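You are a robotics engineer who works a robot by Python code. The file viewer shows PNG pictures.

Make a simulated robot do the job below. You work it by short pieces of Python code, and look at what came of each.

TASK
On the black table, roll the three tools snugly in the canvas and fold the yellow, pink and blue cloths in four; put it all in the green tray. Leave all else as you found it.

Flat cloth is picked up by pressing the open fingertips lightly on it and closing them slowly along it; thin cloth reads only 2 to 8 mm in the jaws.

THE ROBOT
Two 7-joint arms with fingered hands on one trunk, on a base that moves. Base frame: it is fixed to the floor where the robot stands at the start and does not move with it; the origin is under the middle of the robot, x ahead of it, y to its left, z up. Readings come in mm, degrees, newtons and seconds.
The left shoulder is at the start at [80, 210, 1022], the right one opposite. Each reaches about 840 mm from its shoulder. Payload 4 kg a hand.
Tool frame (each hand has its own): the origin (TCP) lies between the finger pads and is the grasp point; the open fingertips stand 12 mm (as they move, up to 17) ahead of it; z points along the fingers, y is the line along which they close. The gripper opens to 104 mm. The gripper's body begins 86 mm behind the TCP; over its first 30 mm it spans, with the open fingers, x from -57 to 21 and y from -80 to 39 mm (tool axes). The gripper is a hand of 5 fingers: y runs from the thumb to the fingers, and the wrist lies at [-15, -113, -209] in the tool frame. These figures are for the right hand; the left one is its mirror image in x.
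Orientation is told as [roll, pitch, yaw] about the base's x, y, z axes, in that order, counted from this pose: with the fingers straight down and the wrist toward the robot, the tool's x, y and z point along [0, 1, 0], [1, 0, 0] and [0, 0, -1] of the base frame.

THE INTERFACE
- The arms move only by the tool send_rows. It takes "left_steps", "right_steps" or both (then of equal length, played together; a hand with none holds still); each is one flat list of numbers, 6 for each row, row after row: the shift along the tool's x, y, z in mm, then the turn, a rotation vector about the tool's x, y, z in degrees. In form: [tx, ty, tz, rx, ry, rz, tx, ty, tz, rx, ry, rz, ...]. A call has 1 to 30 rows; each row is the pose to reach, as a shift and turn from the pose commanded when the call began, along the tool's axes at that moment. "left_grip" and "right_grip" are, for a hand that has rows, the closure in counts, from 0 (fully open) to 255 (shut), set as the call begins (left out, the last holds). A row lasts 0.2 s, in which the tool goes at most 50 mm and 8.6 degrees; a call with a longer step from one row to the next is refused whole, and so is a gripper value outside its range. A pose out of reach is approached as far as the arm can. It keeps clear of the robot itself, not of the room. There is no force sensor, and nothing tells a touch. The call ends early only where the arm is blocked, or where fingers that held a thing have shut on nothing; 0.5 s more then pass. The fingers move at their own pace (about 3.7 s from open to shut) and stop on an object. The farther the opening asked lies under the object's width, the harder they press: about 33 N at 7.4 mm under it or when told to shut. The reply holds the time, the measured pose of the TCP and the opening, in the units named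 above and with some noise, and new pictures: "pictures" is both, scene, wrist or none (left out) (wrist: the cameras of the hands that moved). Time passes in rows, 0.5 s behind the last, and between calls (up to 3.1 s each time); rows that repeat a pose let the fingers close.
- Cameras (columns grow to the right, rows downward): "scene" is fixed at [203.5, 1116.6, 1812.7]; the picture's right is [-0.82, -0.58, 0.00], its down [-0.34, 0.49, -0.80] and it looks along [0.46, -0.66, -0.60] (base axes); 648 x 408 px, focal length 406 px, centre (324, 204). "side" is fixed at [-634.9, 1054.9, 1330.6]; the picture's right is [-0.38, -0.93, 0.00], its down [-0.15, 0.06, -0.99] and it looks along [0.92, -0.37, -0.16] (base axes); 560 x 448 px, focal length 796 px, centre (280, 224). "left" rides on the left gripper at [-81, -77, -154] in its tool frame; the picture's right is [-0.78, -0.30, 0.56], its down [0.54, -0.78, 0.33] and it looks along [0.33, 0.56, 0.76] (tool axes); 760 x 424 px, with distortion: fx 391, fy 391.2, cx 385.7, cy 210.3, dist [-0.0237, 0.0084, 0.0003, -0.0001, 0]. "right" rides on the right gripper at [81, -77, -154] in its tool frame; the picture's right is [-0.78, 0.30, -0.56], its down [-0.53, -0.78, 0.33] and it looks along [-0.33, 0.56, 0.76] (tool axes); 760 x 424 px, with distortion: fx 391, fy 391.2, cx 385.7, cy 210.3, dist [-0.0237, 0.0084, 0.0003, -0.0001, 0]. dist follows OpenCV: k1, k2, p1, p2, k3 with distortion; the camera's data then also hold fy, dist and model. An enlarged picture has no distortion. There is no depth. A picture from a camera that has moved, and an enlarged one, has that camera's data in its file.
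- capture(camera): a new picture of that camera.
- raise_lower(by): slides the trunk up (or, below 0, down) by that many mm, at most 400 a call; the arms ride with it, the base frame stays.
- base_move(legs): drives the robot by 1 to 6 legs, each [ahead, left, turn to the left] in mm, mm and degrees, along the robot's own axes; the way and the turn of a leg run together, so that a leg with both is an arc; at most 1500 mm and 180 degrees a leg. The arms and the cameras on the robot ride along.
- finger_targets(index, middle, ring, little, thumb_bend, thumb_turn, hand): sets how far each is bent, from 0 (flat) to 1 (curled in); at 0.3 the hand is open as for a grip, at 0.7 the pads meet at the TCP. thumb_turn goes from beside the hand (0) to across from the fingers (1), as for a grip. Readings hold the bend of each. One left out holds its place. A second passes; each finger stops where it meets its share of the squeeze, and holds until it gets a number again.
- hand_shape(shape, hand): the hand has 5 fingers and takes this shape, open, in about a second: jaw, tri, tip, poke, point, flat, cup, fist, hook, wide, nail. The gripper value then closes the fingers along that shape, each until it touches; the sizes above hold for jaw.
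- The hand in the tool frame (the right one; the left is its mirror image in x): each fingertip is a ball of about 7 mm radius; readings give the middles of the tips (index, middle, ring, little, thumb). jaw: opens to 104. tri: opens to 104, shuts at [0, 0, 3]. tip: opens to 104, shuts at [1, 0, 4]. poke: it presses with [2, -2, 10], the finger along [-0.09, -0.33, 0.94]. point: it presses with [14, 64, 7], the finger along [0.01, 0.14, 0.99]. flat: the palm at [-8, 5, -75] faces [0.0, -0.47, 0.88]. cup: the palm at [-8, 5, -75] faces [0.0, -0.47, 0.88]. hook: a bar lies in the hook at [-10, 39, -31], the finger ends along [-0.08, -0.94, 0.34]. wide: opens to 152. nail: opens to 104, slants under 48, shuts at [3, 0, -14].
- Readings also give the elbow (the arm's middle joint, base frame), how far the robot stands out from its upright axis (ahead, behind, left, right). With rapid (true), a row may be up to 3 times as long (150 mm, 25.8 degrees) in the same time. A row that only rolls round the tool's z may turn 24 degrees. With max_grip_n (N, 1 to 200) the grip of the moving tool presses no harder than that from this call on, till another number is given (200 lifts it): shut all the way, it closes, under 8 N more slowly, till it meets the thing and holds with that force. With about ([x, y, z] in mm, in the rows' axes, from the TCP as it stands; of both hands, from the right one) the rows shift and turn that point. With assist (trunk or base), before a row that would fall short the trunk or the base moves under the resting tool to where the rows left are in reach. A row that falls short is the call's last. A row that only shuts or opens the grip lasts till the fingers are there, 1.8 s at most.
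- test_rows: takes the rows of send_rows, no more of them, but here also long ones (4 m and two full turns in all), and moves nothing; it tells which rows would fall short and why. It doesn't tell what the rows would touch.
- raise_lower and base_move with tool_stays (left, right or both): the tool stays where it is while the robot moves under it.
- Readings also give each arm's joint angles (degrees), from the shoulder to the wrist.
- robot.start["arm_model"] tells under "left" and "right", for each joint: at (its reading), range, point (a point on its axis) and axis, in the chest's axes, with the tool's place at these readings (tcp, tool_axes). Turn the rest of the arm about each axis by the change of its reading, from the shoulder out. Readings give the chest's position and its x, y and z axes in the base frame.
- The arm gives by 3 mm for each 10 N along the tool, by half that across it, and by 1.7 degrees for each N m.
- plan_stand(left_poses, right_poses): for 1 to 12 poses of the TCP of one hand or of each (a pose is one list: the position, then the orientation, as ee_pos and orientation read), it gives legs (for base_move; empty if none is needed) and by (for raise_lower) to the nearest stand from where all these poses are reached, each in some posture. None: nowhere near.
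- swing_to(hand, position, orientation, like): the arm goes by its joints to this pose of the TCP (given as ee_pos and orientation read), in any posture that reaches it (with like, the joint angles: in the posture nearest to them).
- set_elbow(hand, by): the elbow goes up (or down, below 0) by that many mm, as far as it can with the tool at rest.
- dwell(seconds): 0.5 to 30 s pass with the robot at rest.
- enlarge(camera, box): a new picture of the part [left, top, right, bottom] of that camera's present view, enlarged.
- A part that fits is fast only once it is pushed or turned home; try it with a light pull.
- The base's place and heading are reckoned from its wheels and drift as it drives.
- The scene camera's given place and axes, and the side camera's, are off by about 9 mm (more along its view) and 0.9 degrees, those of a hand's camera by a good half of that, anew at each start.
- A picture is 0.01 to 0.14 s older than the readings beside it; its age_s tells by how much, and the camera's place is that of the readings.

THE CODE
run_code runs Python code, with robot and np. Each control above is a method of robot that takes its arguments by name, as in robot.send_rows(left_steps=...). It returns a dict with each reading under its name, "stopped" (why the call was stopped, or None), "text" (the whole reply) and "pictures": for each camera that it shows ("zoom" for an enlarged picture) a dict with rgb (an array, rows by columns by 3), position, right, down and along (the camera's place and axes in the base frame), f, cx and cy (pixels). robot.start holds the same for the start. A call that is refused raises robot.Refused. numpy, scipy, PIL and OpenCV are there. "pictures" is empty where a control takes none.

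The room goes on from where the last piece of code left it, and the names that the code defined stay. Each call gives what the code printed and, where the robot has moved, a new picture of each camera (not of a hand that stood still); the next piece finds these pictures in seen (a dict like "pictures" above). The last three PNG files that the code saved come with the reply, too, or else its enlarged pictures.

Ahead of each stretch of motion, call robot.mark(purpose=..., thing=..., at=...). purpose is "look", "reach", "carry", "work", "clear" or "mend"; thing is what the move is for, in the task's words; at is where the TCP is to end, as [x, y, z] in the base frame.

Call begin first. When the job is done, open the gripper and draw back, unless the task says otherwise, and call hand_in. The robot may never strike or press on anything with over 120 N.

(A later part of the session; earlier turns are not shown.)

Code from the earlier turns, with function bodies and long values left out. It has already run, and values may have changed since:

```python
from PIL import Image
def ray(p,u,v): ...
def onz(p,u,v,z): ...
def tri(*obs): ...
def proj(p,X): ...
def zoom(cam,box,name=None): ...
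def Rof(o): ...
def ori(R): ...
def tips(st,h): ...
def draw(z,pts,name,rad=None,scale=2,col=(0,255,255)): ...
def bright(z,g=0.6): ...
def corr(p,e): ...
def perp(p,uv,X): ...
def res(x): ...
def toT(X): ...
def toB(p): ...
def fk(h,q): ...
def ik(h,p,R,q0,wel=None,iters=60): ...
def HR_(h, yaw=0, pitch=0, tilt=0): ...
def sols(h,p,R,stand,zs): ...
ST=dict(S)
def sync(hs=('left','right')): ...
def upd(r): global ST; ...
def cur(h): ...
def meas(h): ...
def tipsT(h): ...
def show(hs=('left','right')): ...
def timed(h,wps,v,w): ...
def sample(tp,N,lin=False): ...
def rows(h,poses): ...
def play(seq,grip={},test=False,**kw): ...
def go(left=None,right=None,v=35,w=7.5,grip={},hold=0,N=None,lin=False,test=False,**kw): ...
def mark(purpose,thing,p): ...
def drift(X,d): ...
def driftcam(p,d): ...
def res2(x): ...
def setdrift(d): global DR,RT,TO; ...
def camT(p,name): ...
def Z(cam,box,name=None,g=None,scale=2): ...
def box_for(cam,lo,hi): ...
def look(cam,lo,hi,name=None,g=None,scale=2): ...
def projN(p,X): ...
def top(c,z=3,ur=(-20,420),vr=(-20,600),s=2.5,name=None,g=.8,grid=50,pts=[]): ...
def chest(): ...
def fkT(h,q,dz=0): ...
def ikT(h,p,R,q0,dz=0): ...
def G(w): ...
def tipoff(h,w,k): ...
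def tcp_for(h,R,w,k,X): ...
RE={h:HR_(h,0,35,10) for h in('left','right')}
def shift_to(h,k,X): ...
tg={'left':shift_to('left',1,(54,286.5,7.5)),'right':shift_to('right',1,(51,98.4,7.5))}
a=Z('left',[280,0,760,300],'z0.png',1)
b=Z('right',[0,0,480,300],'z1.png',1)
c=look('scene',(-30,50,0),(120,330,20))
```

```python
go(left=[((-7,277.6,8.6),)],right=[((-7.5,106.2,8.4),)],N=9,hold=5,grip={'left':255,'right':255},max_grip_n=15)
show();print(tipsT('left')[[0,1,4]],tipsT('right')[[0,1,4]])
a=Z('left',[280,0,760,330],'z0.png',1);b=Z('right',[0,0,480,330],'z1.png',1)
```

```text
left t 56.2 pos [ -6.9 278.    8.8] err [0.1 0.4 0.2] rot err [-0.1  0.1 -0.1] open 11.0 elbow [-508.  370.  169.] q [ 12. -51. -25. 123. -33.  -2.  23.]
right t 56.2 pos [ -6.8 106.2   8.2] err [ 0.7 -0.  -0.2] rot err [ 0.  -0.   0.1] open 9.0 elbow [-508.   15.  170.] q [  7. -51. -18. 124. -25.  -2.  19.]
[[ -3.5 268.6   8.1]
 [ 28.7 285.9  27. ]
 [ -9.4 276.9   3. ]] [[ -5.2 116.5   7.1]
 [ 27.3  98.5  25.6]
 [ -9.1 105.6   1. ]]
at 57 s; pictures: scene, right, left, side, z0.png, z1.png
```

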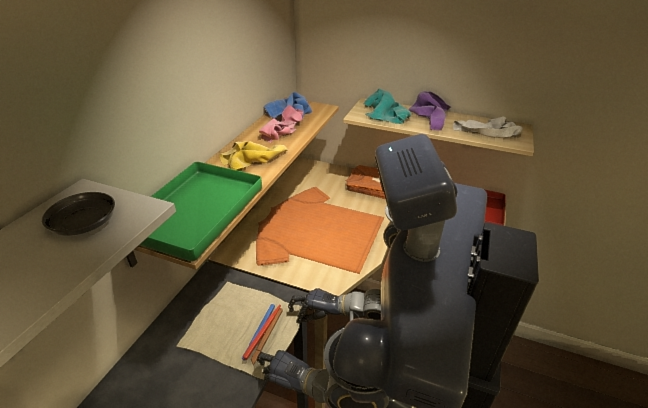

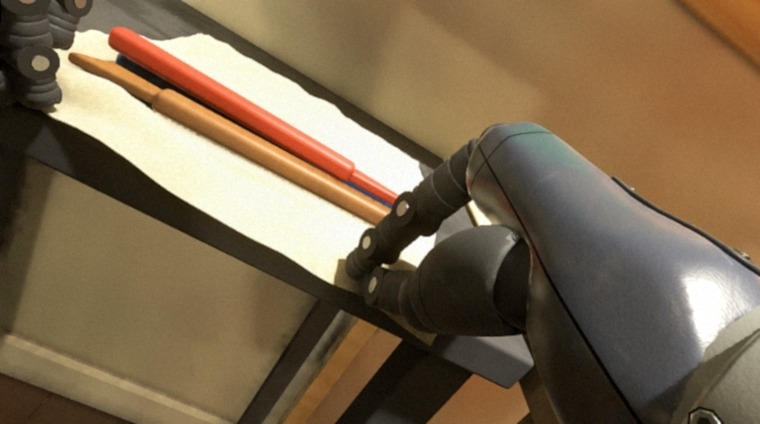

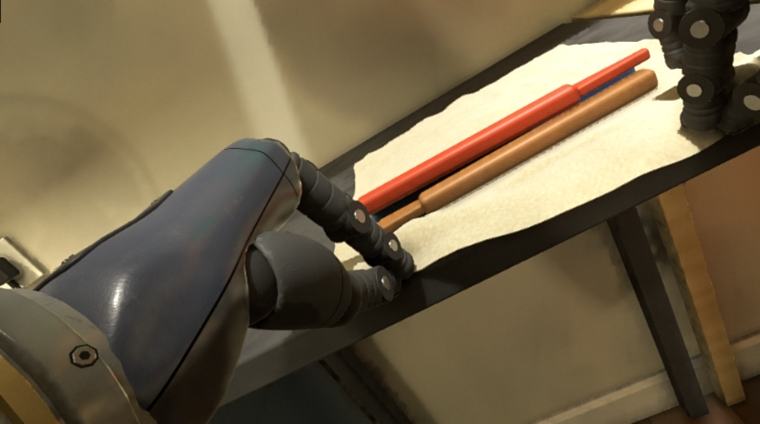

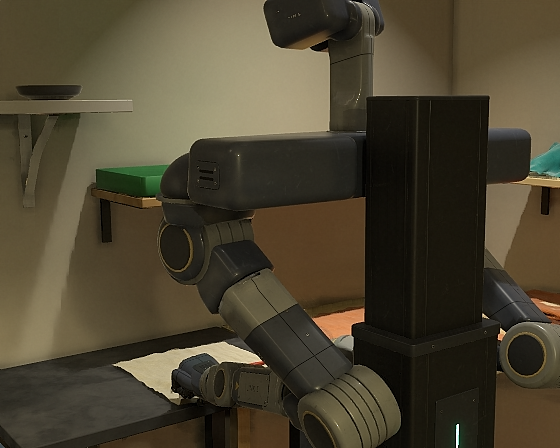

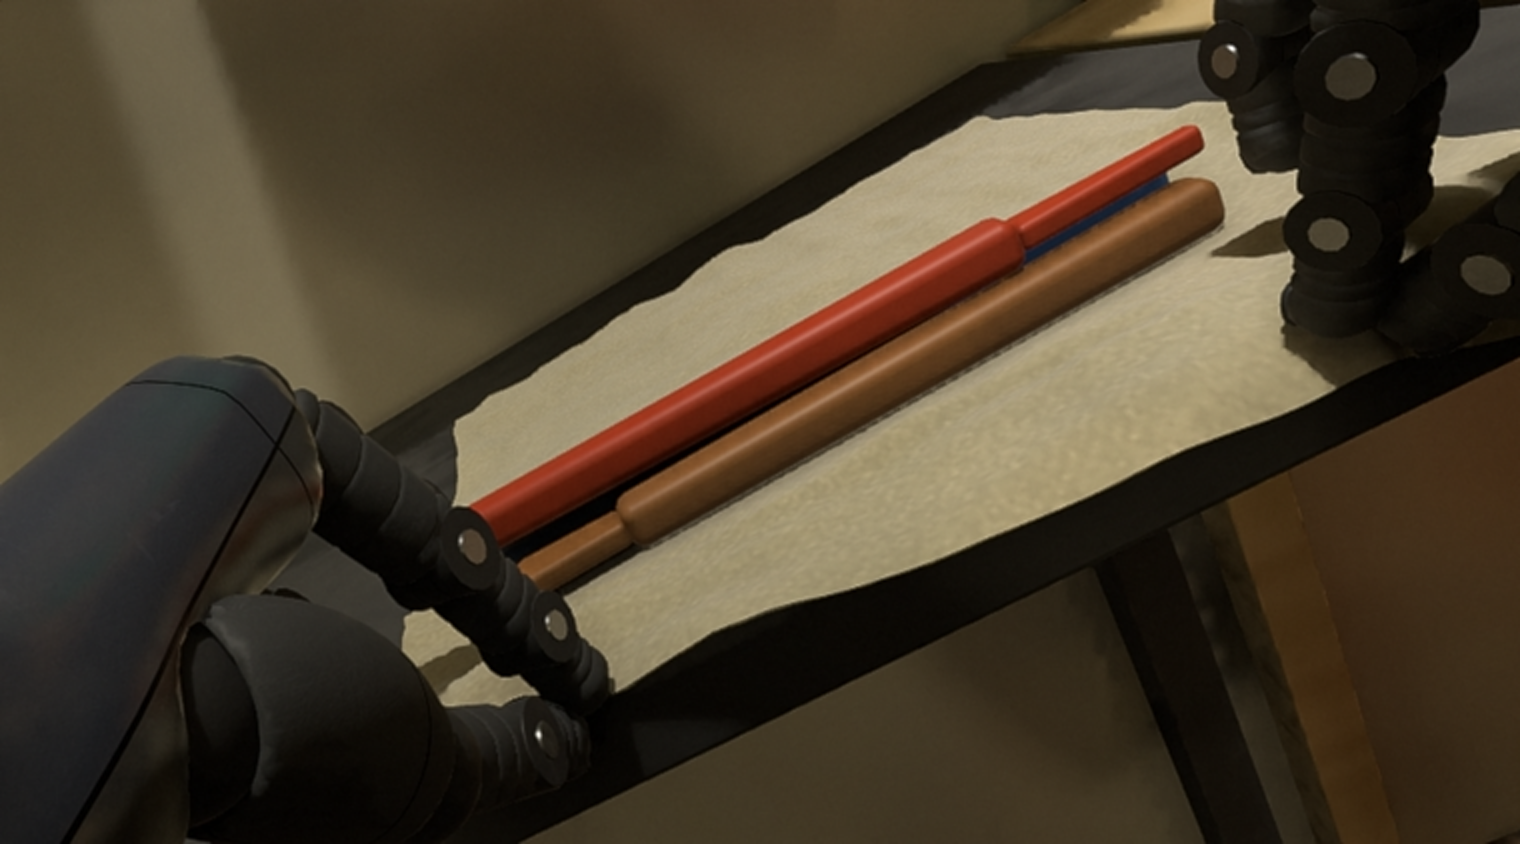

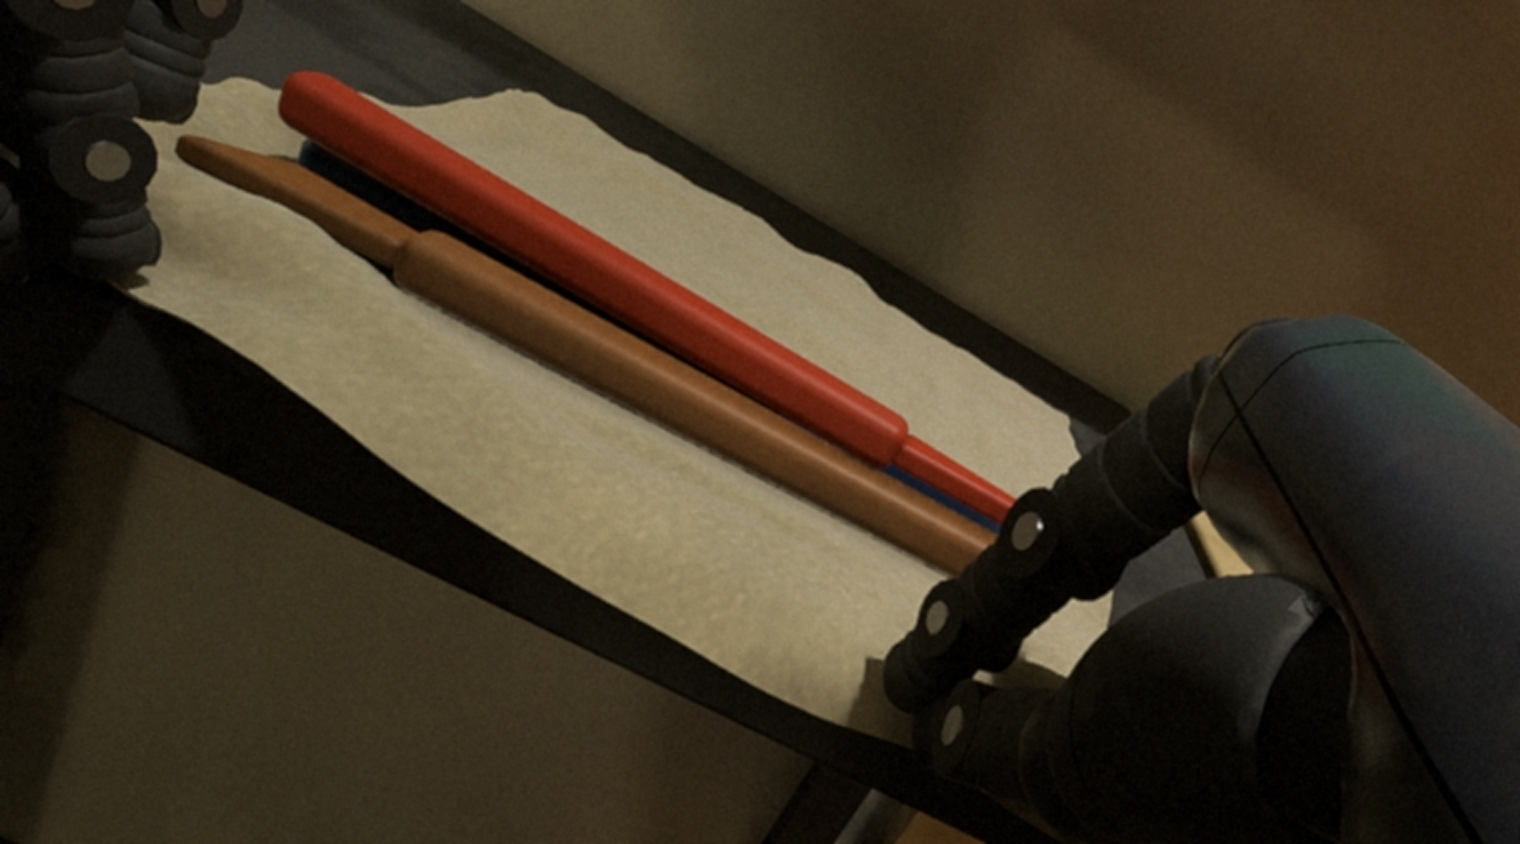

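```python
print(ST['left_bend'],ST['right_bend'],ST['left_fingertips'],ST['right_fingertips'])
a=Z('left',[320,225,460,320]);b=Z('right',[310,230,450,340]);c=Z('left',[630,50,760,160]);d=Z('right',[0,30,130,140])
Image.fromarray(np.vstack([np.hstack([bright(a,.55)['rgb'],bright(b,.55)['rgb']]),np.hstack([bright(d,.55)['rgb'],bright(c,.55)['rgb']])])).save('z0.png')
c=look('scene',(-30,50,0),(120,330,20),'z1.png');top(c,z=2,ur=(-50,160),vr=(40,340),s=4,grid=20,name='z2.png',pts=list(tipsT('left')[[0,4]])+list(tipsT('right')[[0,4]]))
```

```text
[0.7, 0.45, 0.95, 0.96, 0.71, 1.0] [0.7, 0.46, 0.95, 0.96, 0.71, 1.0] [[-8.8, 2.4, 4.2], [8.7, 39.6, 4.0], [25.0, -7.2, -55.3], [35.9, -8.1, -62.2], [-0.5, -5.4, 3.5]] [[9.9, 0.8, 3.6], [-8.7, 37.9, 3.9], [-25.7, -6.9, -55.9], [-36.7, -8.0, -62.1], [-1.3, -6.0, 4.4]]
at 57 s; pictures: z0.png, z1.png, z2.png
```

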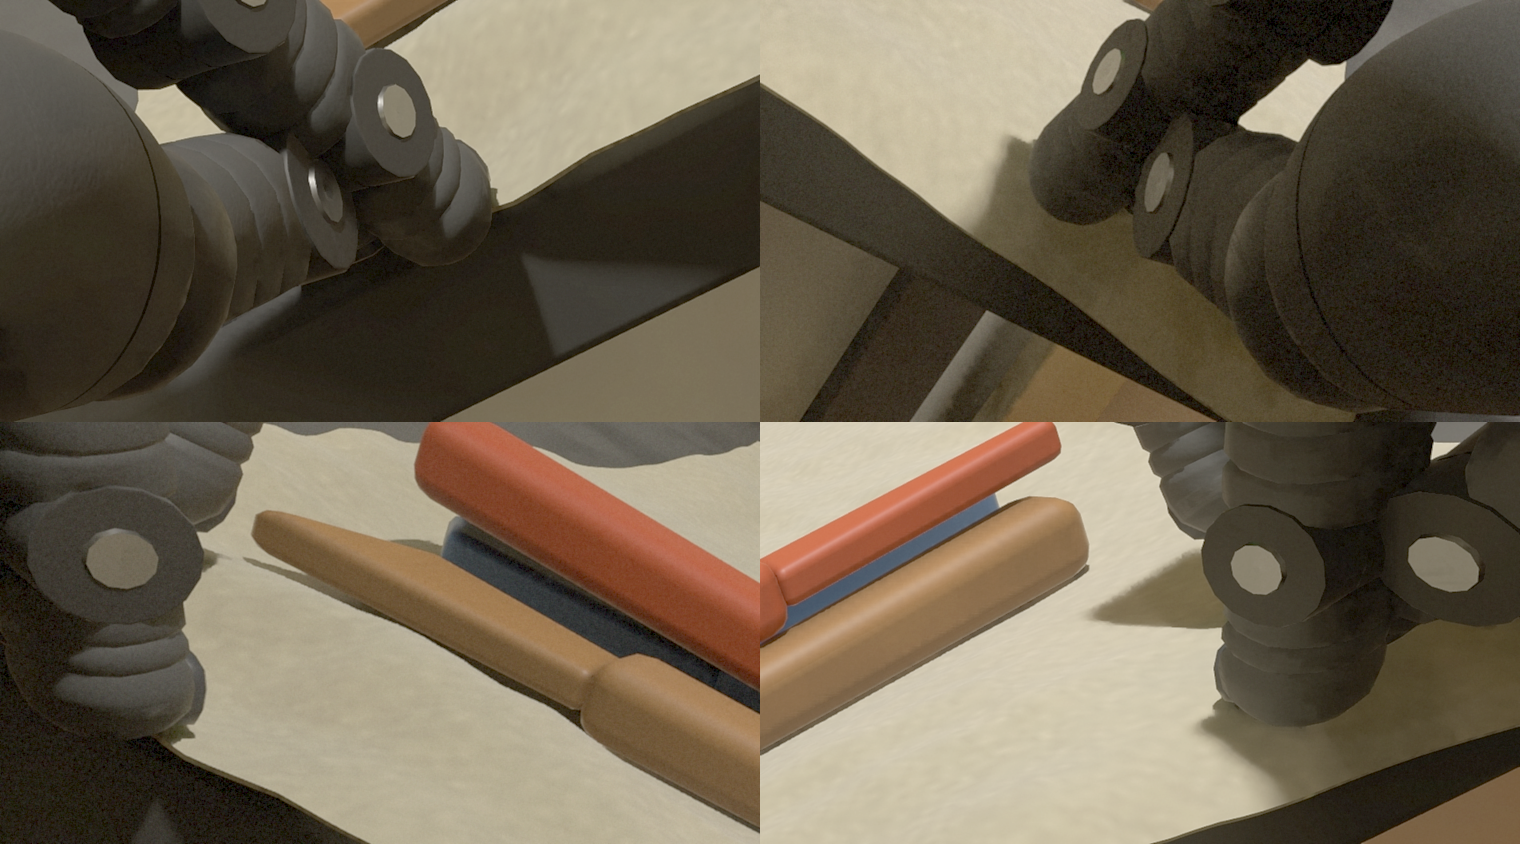

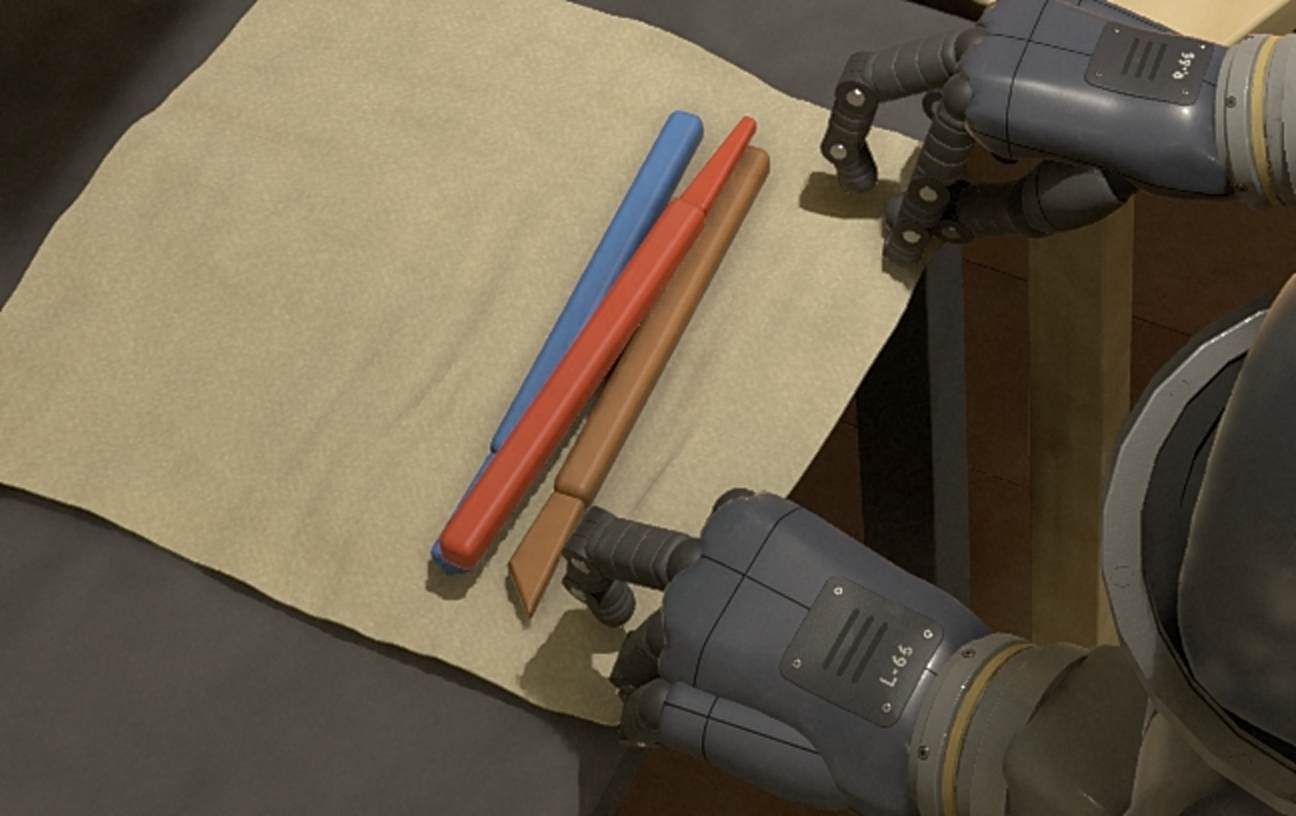

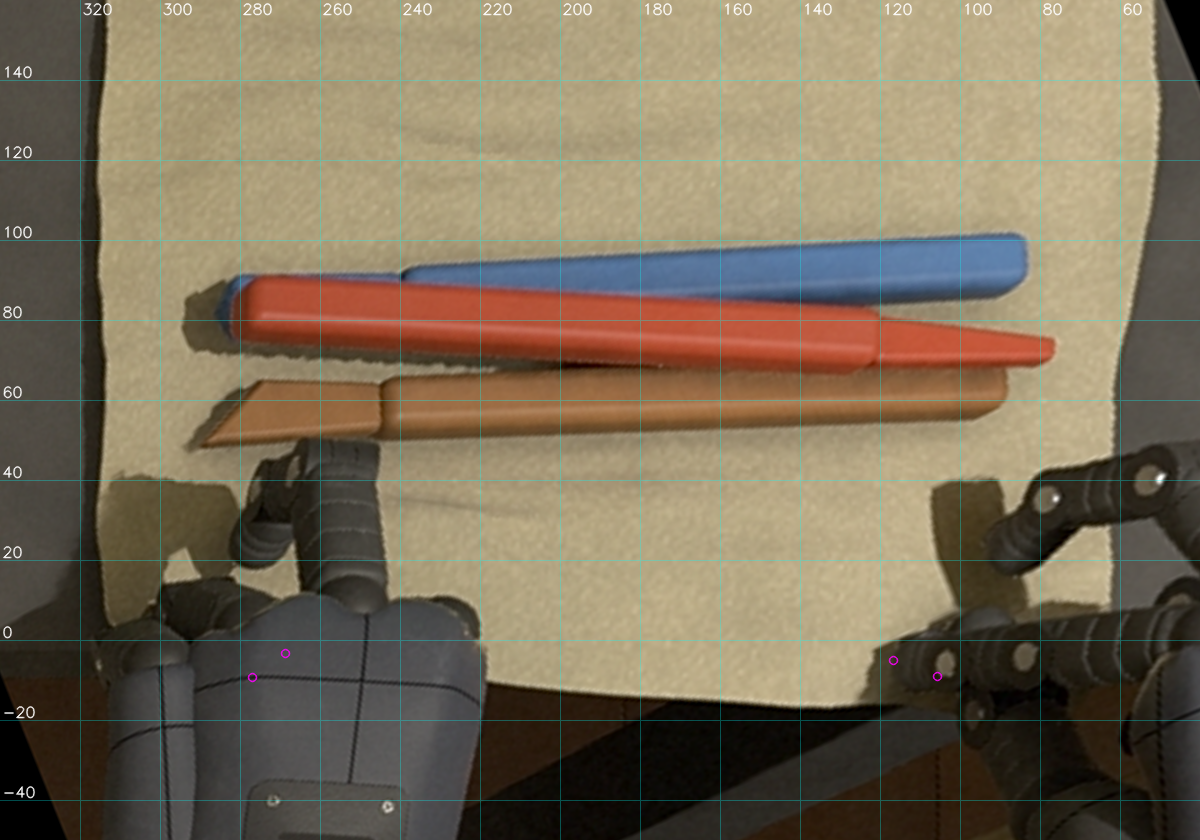

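```python
mark('mend','canvas near edge',(-7,278,0))
RE={h:HR_(h,0,45,10) for h in RE}
go(left=[((-9,277.6,6),HR_('left',0,40,10)),((-10,277,-3),RE['left'])],right=[((-9,106.2,6),HR_('right',0,40,10)),((-10,107,-3),RE['right'])],N=7,grip={'left':G(48),'right':G(48)})
show();print(tipsT('left')[[0,1,4]],tipsT('right')[[0,1,4]])
a=Z('left',[280,0,760,330],'z0.png',.7);b=Z('right',[0,0,480,330],'z1.png',.7)
c=look('scene',(-30,50,0),(120,330,20));top(c,z=2,ur=(-50,160),vr=(40,340),s=4,grid=20,name='z2.png',pts=list(tipsT('left')[[0,4]])+list(tipsT('right')[[0,4]]))
```

```text
left t 59.1 pos [ -9.9 276.9  -2.5] err [ 0.1 -0.1  0.5] rot err [ 0.1 -0.1 -0. ] open 47.6 elbow [-510.  342.  180.] q [ 18. -54. -22. 113. -31.  20.  17.]
right t 59.1 pos [ -9.2 107.2  -3.1] err [ 0.8  0.2 -0.1] rot err [-0.1 -0.1  0. ] open 48.6 elbow [-510.   45.  179.] q [ 14. -53. -16. 114. -28.  20.  19.]
[[ 13.4 266.9  17.2]
 [ 15.8 285.   15.7]
 [-30.8 276.7 -27.5]] [[ 14.7 116.9  17.8]
 [ 17.2  99.2  15.8]
 [-30.3 107.7 -28.9]]
at 59 s; pictures: scene, right, left, side, z0.png, z1.png, z2.png
```

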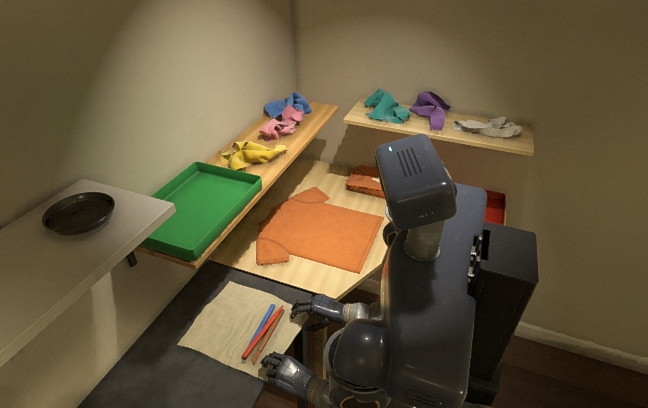

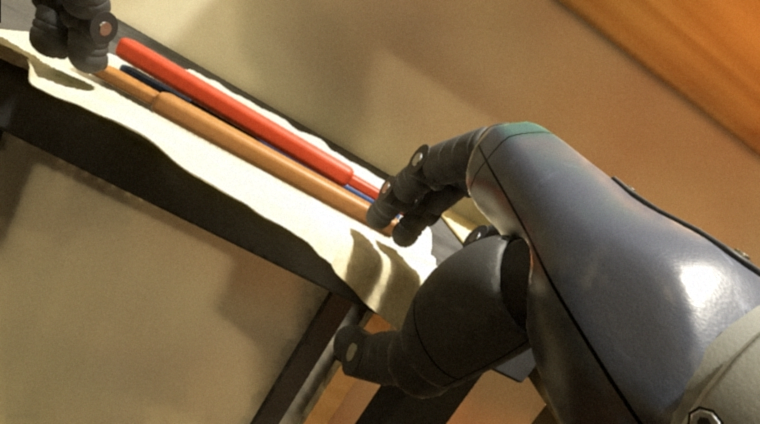

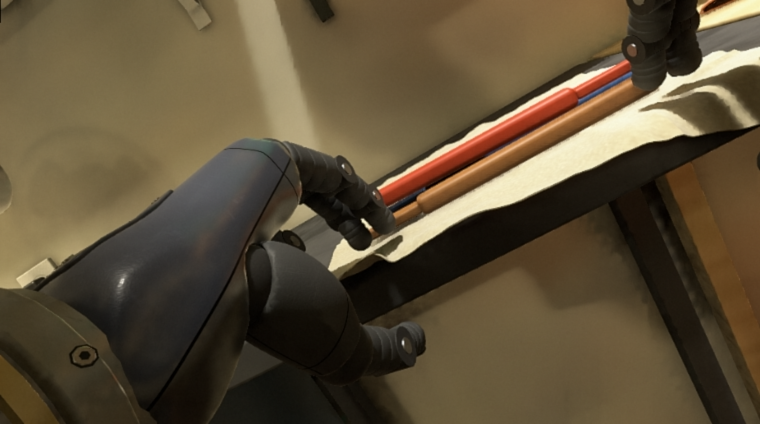

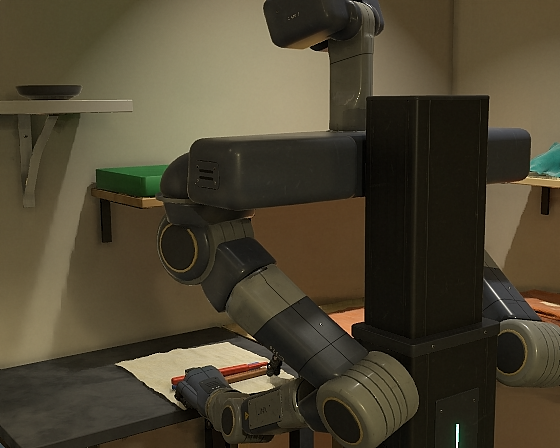

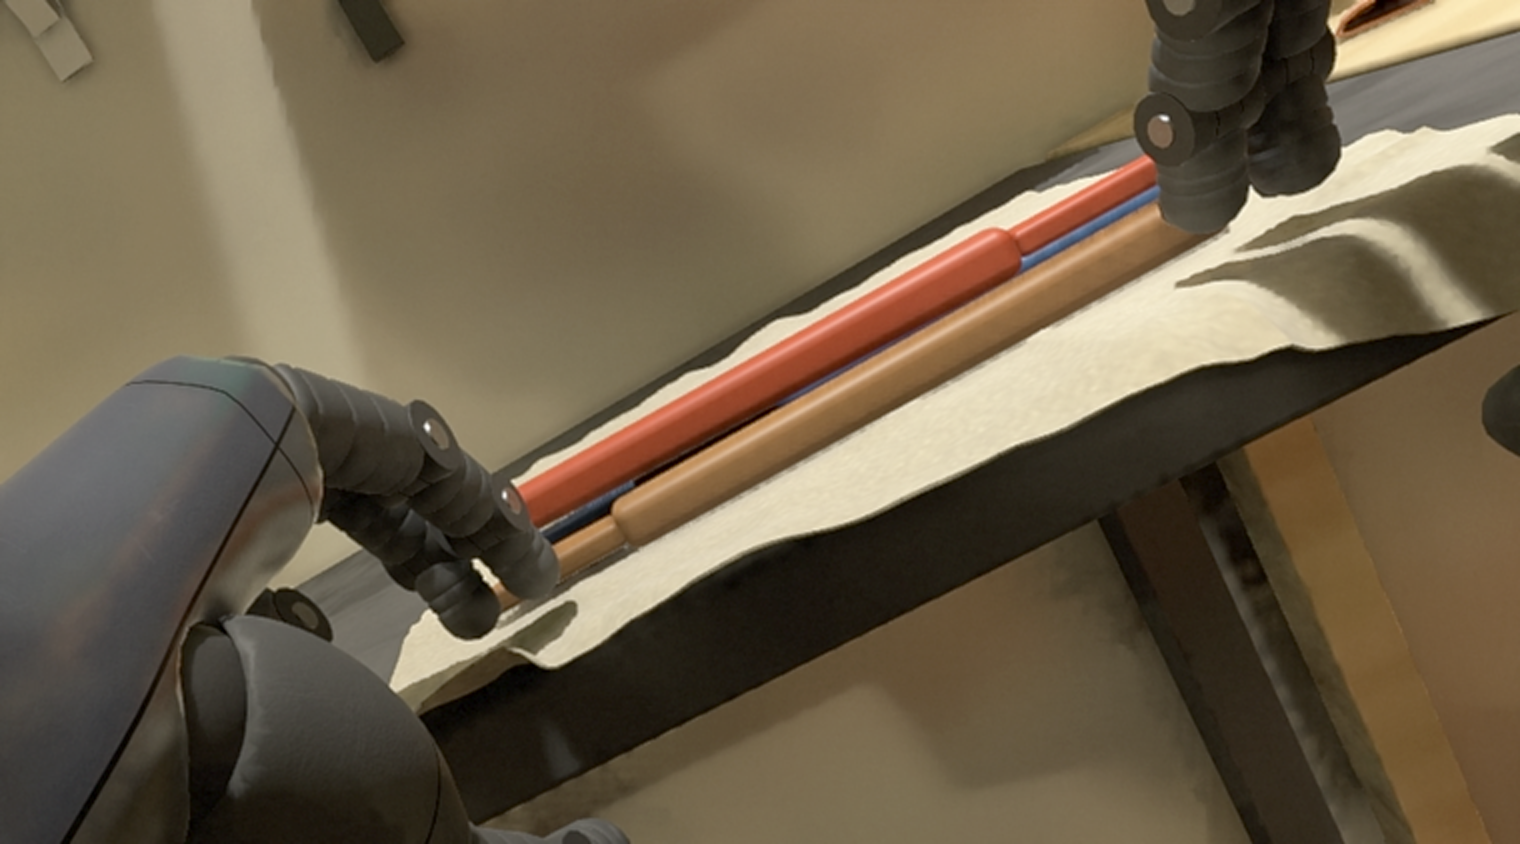

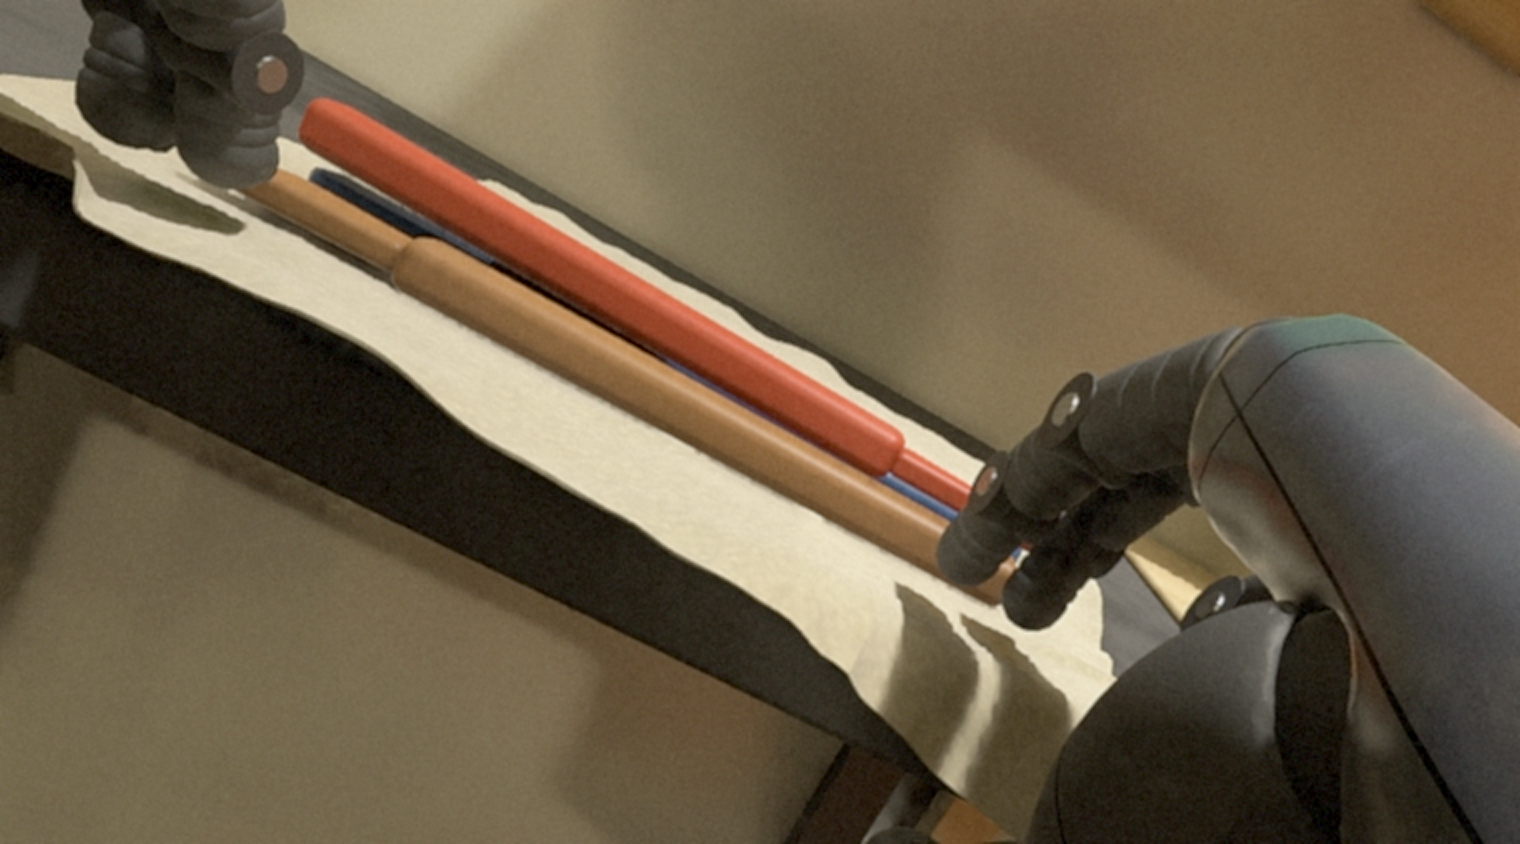

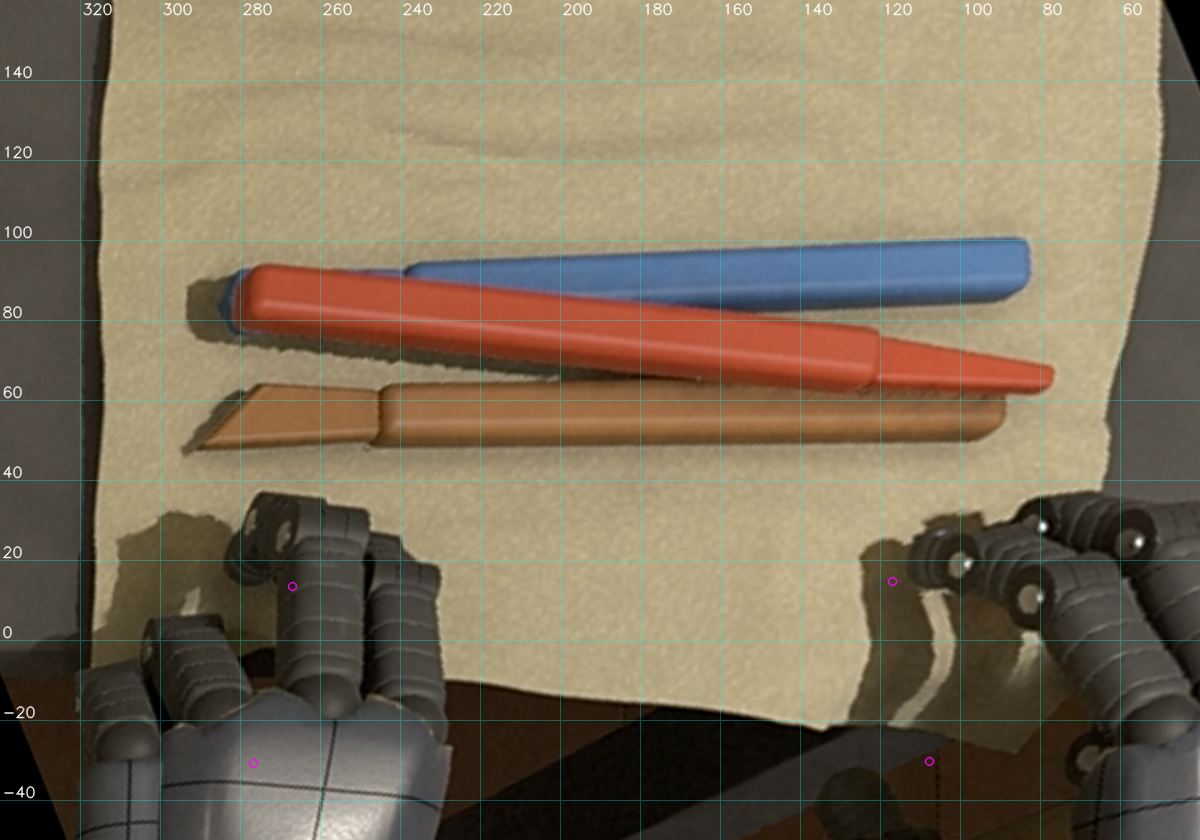

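```python
sync()
p=shift_to('left',1,(22,285,5.8))
go(left=[(p+[0,0,6],),(p,None,5),(p-[19,0,0],None,6)],v=8,lin=True,N=7)
show(['left'])
def thumb_tcp(h,R,w,X): return np.array(X,float)-R@tipoff(h,w,2)
pl=[(cur('left')[0]+[1,0,5],),(thumb_tcp('left',RE['left'],48,(-13,277,-23)),),(thumb_tcp('left',RE['left'],48,(-11.5,277,-15)),)]
pr=[(thumb_tcp('right',RE['right'],48,(-26,108,-35)),),(thumb_tcp('right',RE['right'],48,(-12,108,-33)),),(thumb_tcp('right',RE['right'],48,(-11.5,108,-17)),)]
go(left=pl,right=pr,v=9)
show();print(tipsT('left')[[0,1,4]],tipsT('right')[[0,1,4]])
a=Z('left',[280,0,760,400],'z0.png',.7);b=Z('right',[0,0,480,400],'z1.png',.7)
c=look('scene',(-30,50,0),(120,330,20));top(c,z=2,ur=(-50,160),vr=(40,340),s=4,grid=20,name='z2.png',pts=list(tipsT('left')[[0,4]])+list(tipsT('right')[[0,4]]))
```

```text
left t 60.9 pos [-22.8 277.1 -12.2] err [-0.1  0.3  0.2] rot err [ 0.  -0.  -0.1] open 49.0 elbow [-513.  340.  188.] q [ 18. -55. -20. 112. -30.  24.  16.]
left t 62.4 pos [  9.  277.8   9.5] err [-0.1  0.2 -0.2] rot err [0.  0.1 0. ] open 48.8 elbow [-501.  349.  165.] q [ 17. -50. -23. 115. -30.  14.  18.]
right t 62.4 pos [  9.6 107.3   7.5] err [ 0.5 -0.1 -0.2] rot err [-0.   0.1 -0. ] open 48.6 elbow [-500.   38.  164.] q [ 13. -50. -17. 116. -28.  14.  20.]
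[[ 32.3 267.8  29.1]
 [ 35.8 285.8  28.3]
 [-12.  277.6 -15.5]] [[ 33.5 117.   28.4]
 [ 36.   99.3  26.3]
 [-11.6 107.8 -18.3]]
at 62 s; pictures: scene, right, left, side, z0.png, z1.png, z2.png
```

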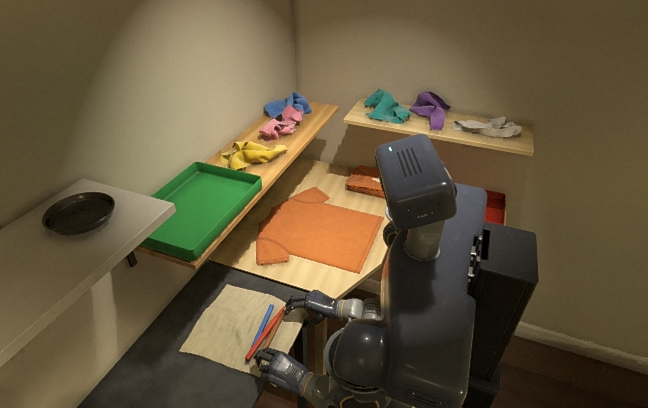

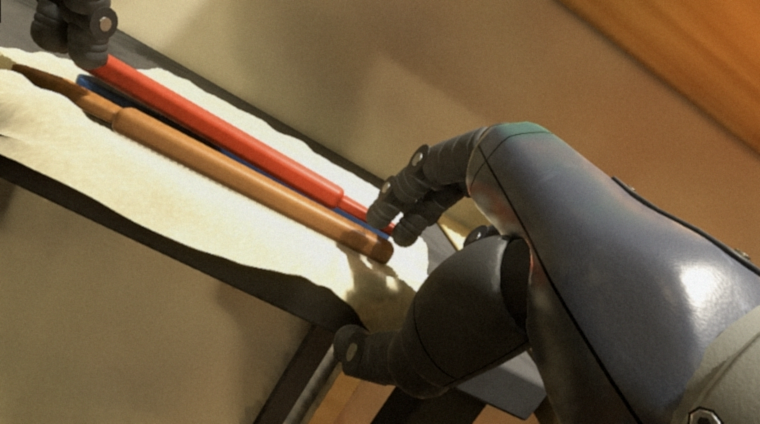

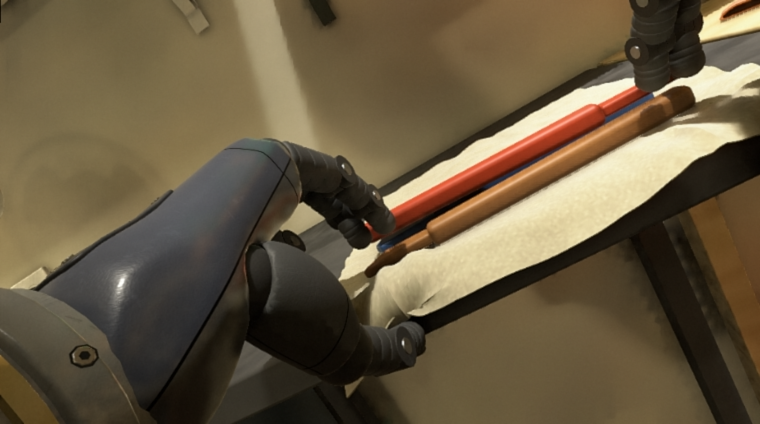

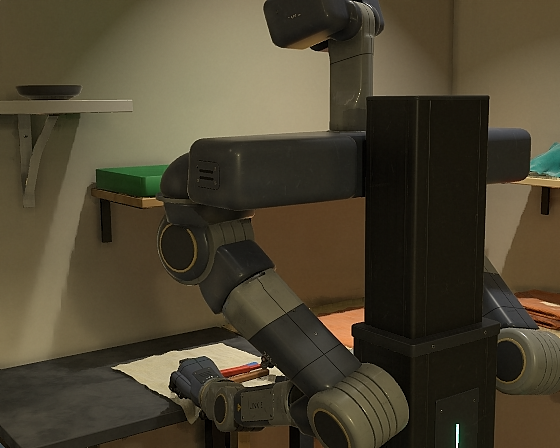

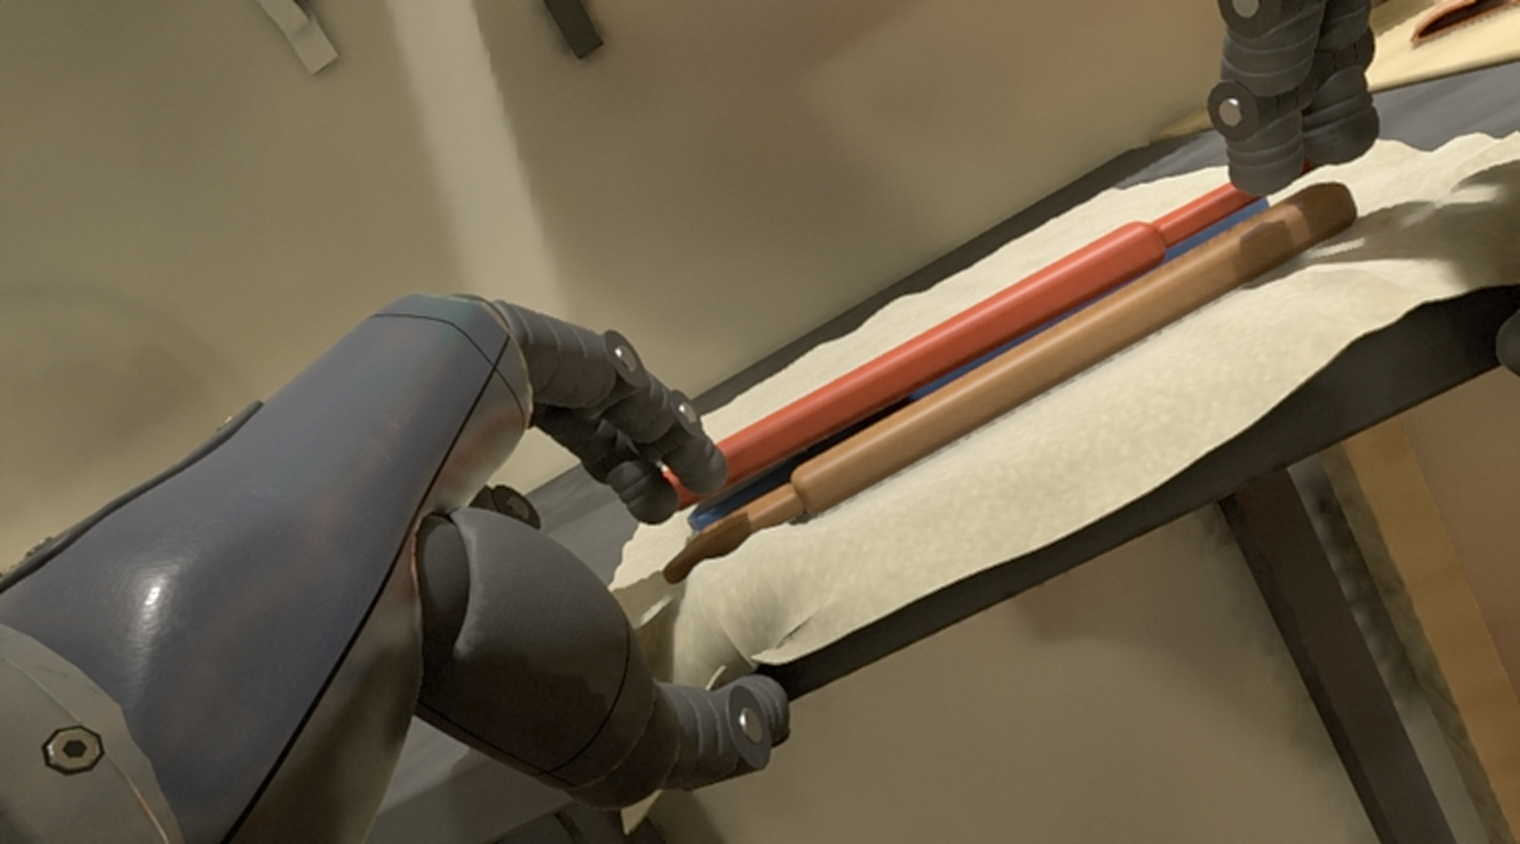

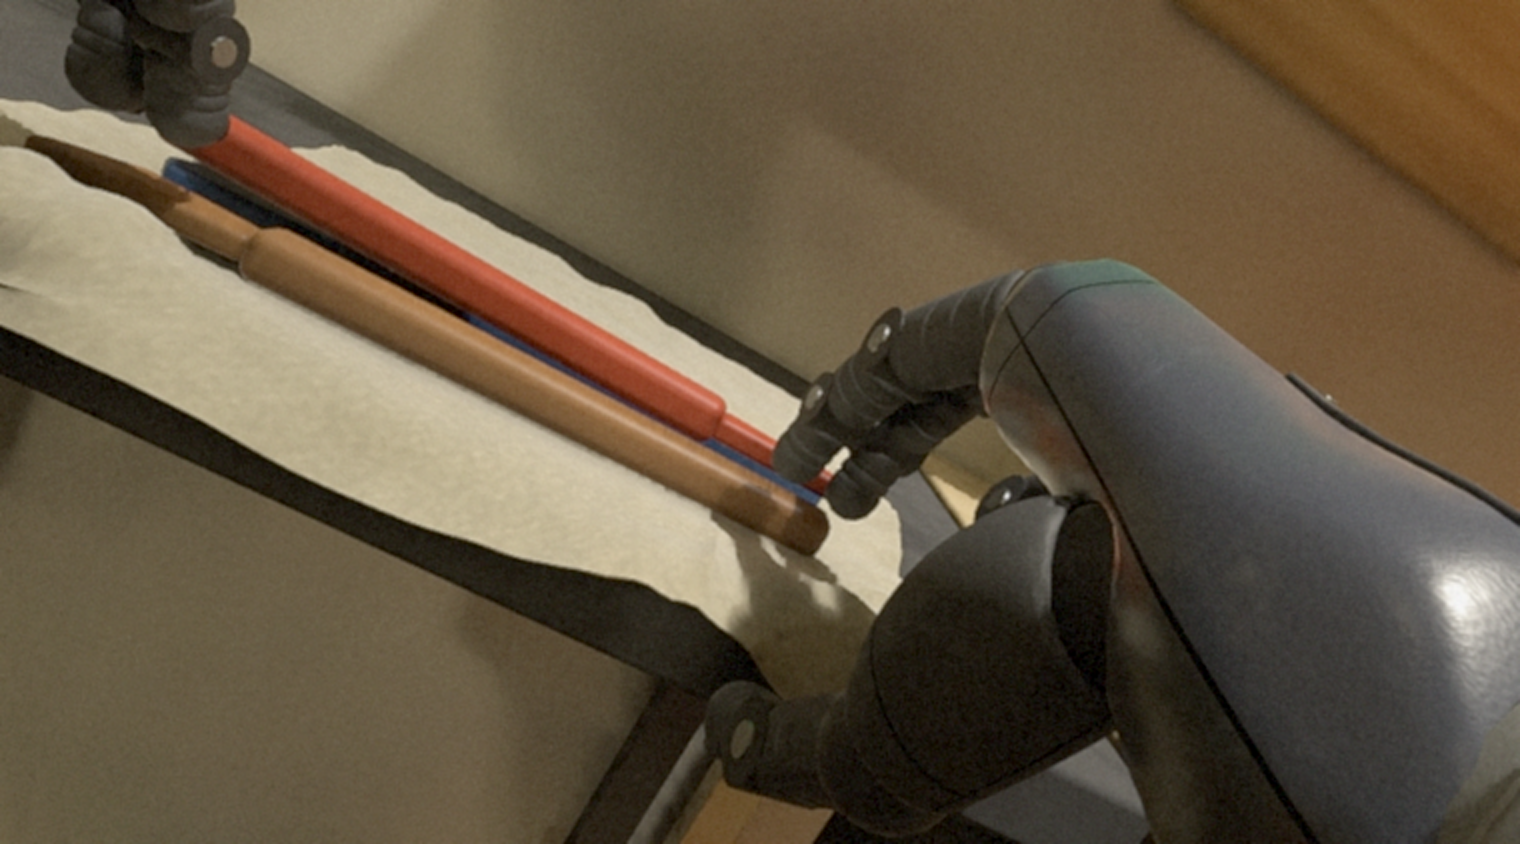

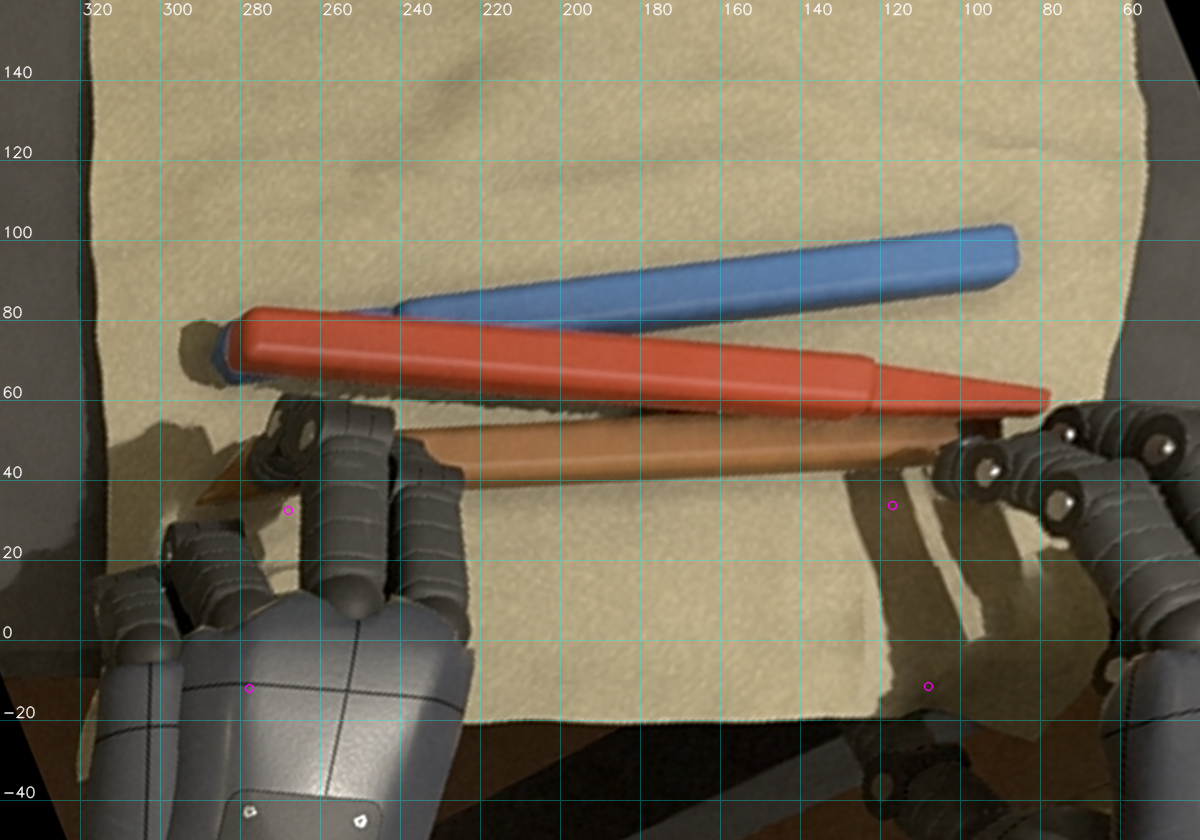

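```python
a=Z('left',[320,260,470,400]);b=Z('right',[300,260,450,400]);c=Z('left',[640,80,760,190]);d=Z('right',[0,80,130,190])
Image.fromarray(np.vstack([np.hstack([bright(a,.55)['rgb'],bright(b,.55)['rgb']]),np.hstack([bright(d,.55)['rgb'],bright(c,.55)['rgb']])])).save('z0.png')
c=look('scene',(-40,50,-30),(40,150,20),'z1.png',.6)
c=look('side',(-40,250,-40),(40,340,20),'z2.png',.6)
```

```text
at 62 s; pictures: z0.png, z1.png, z2.png
```

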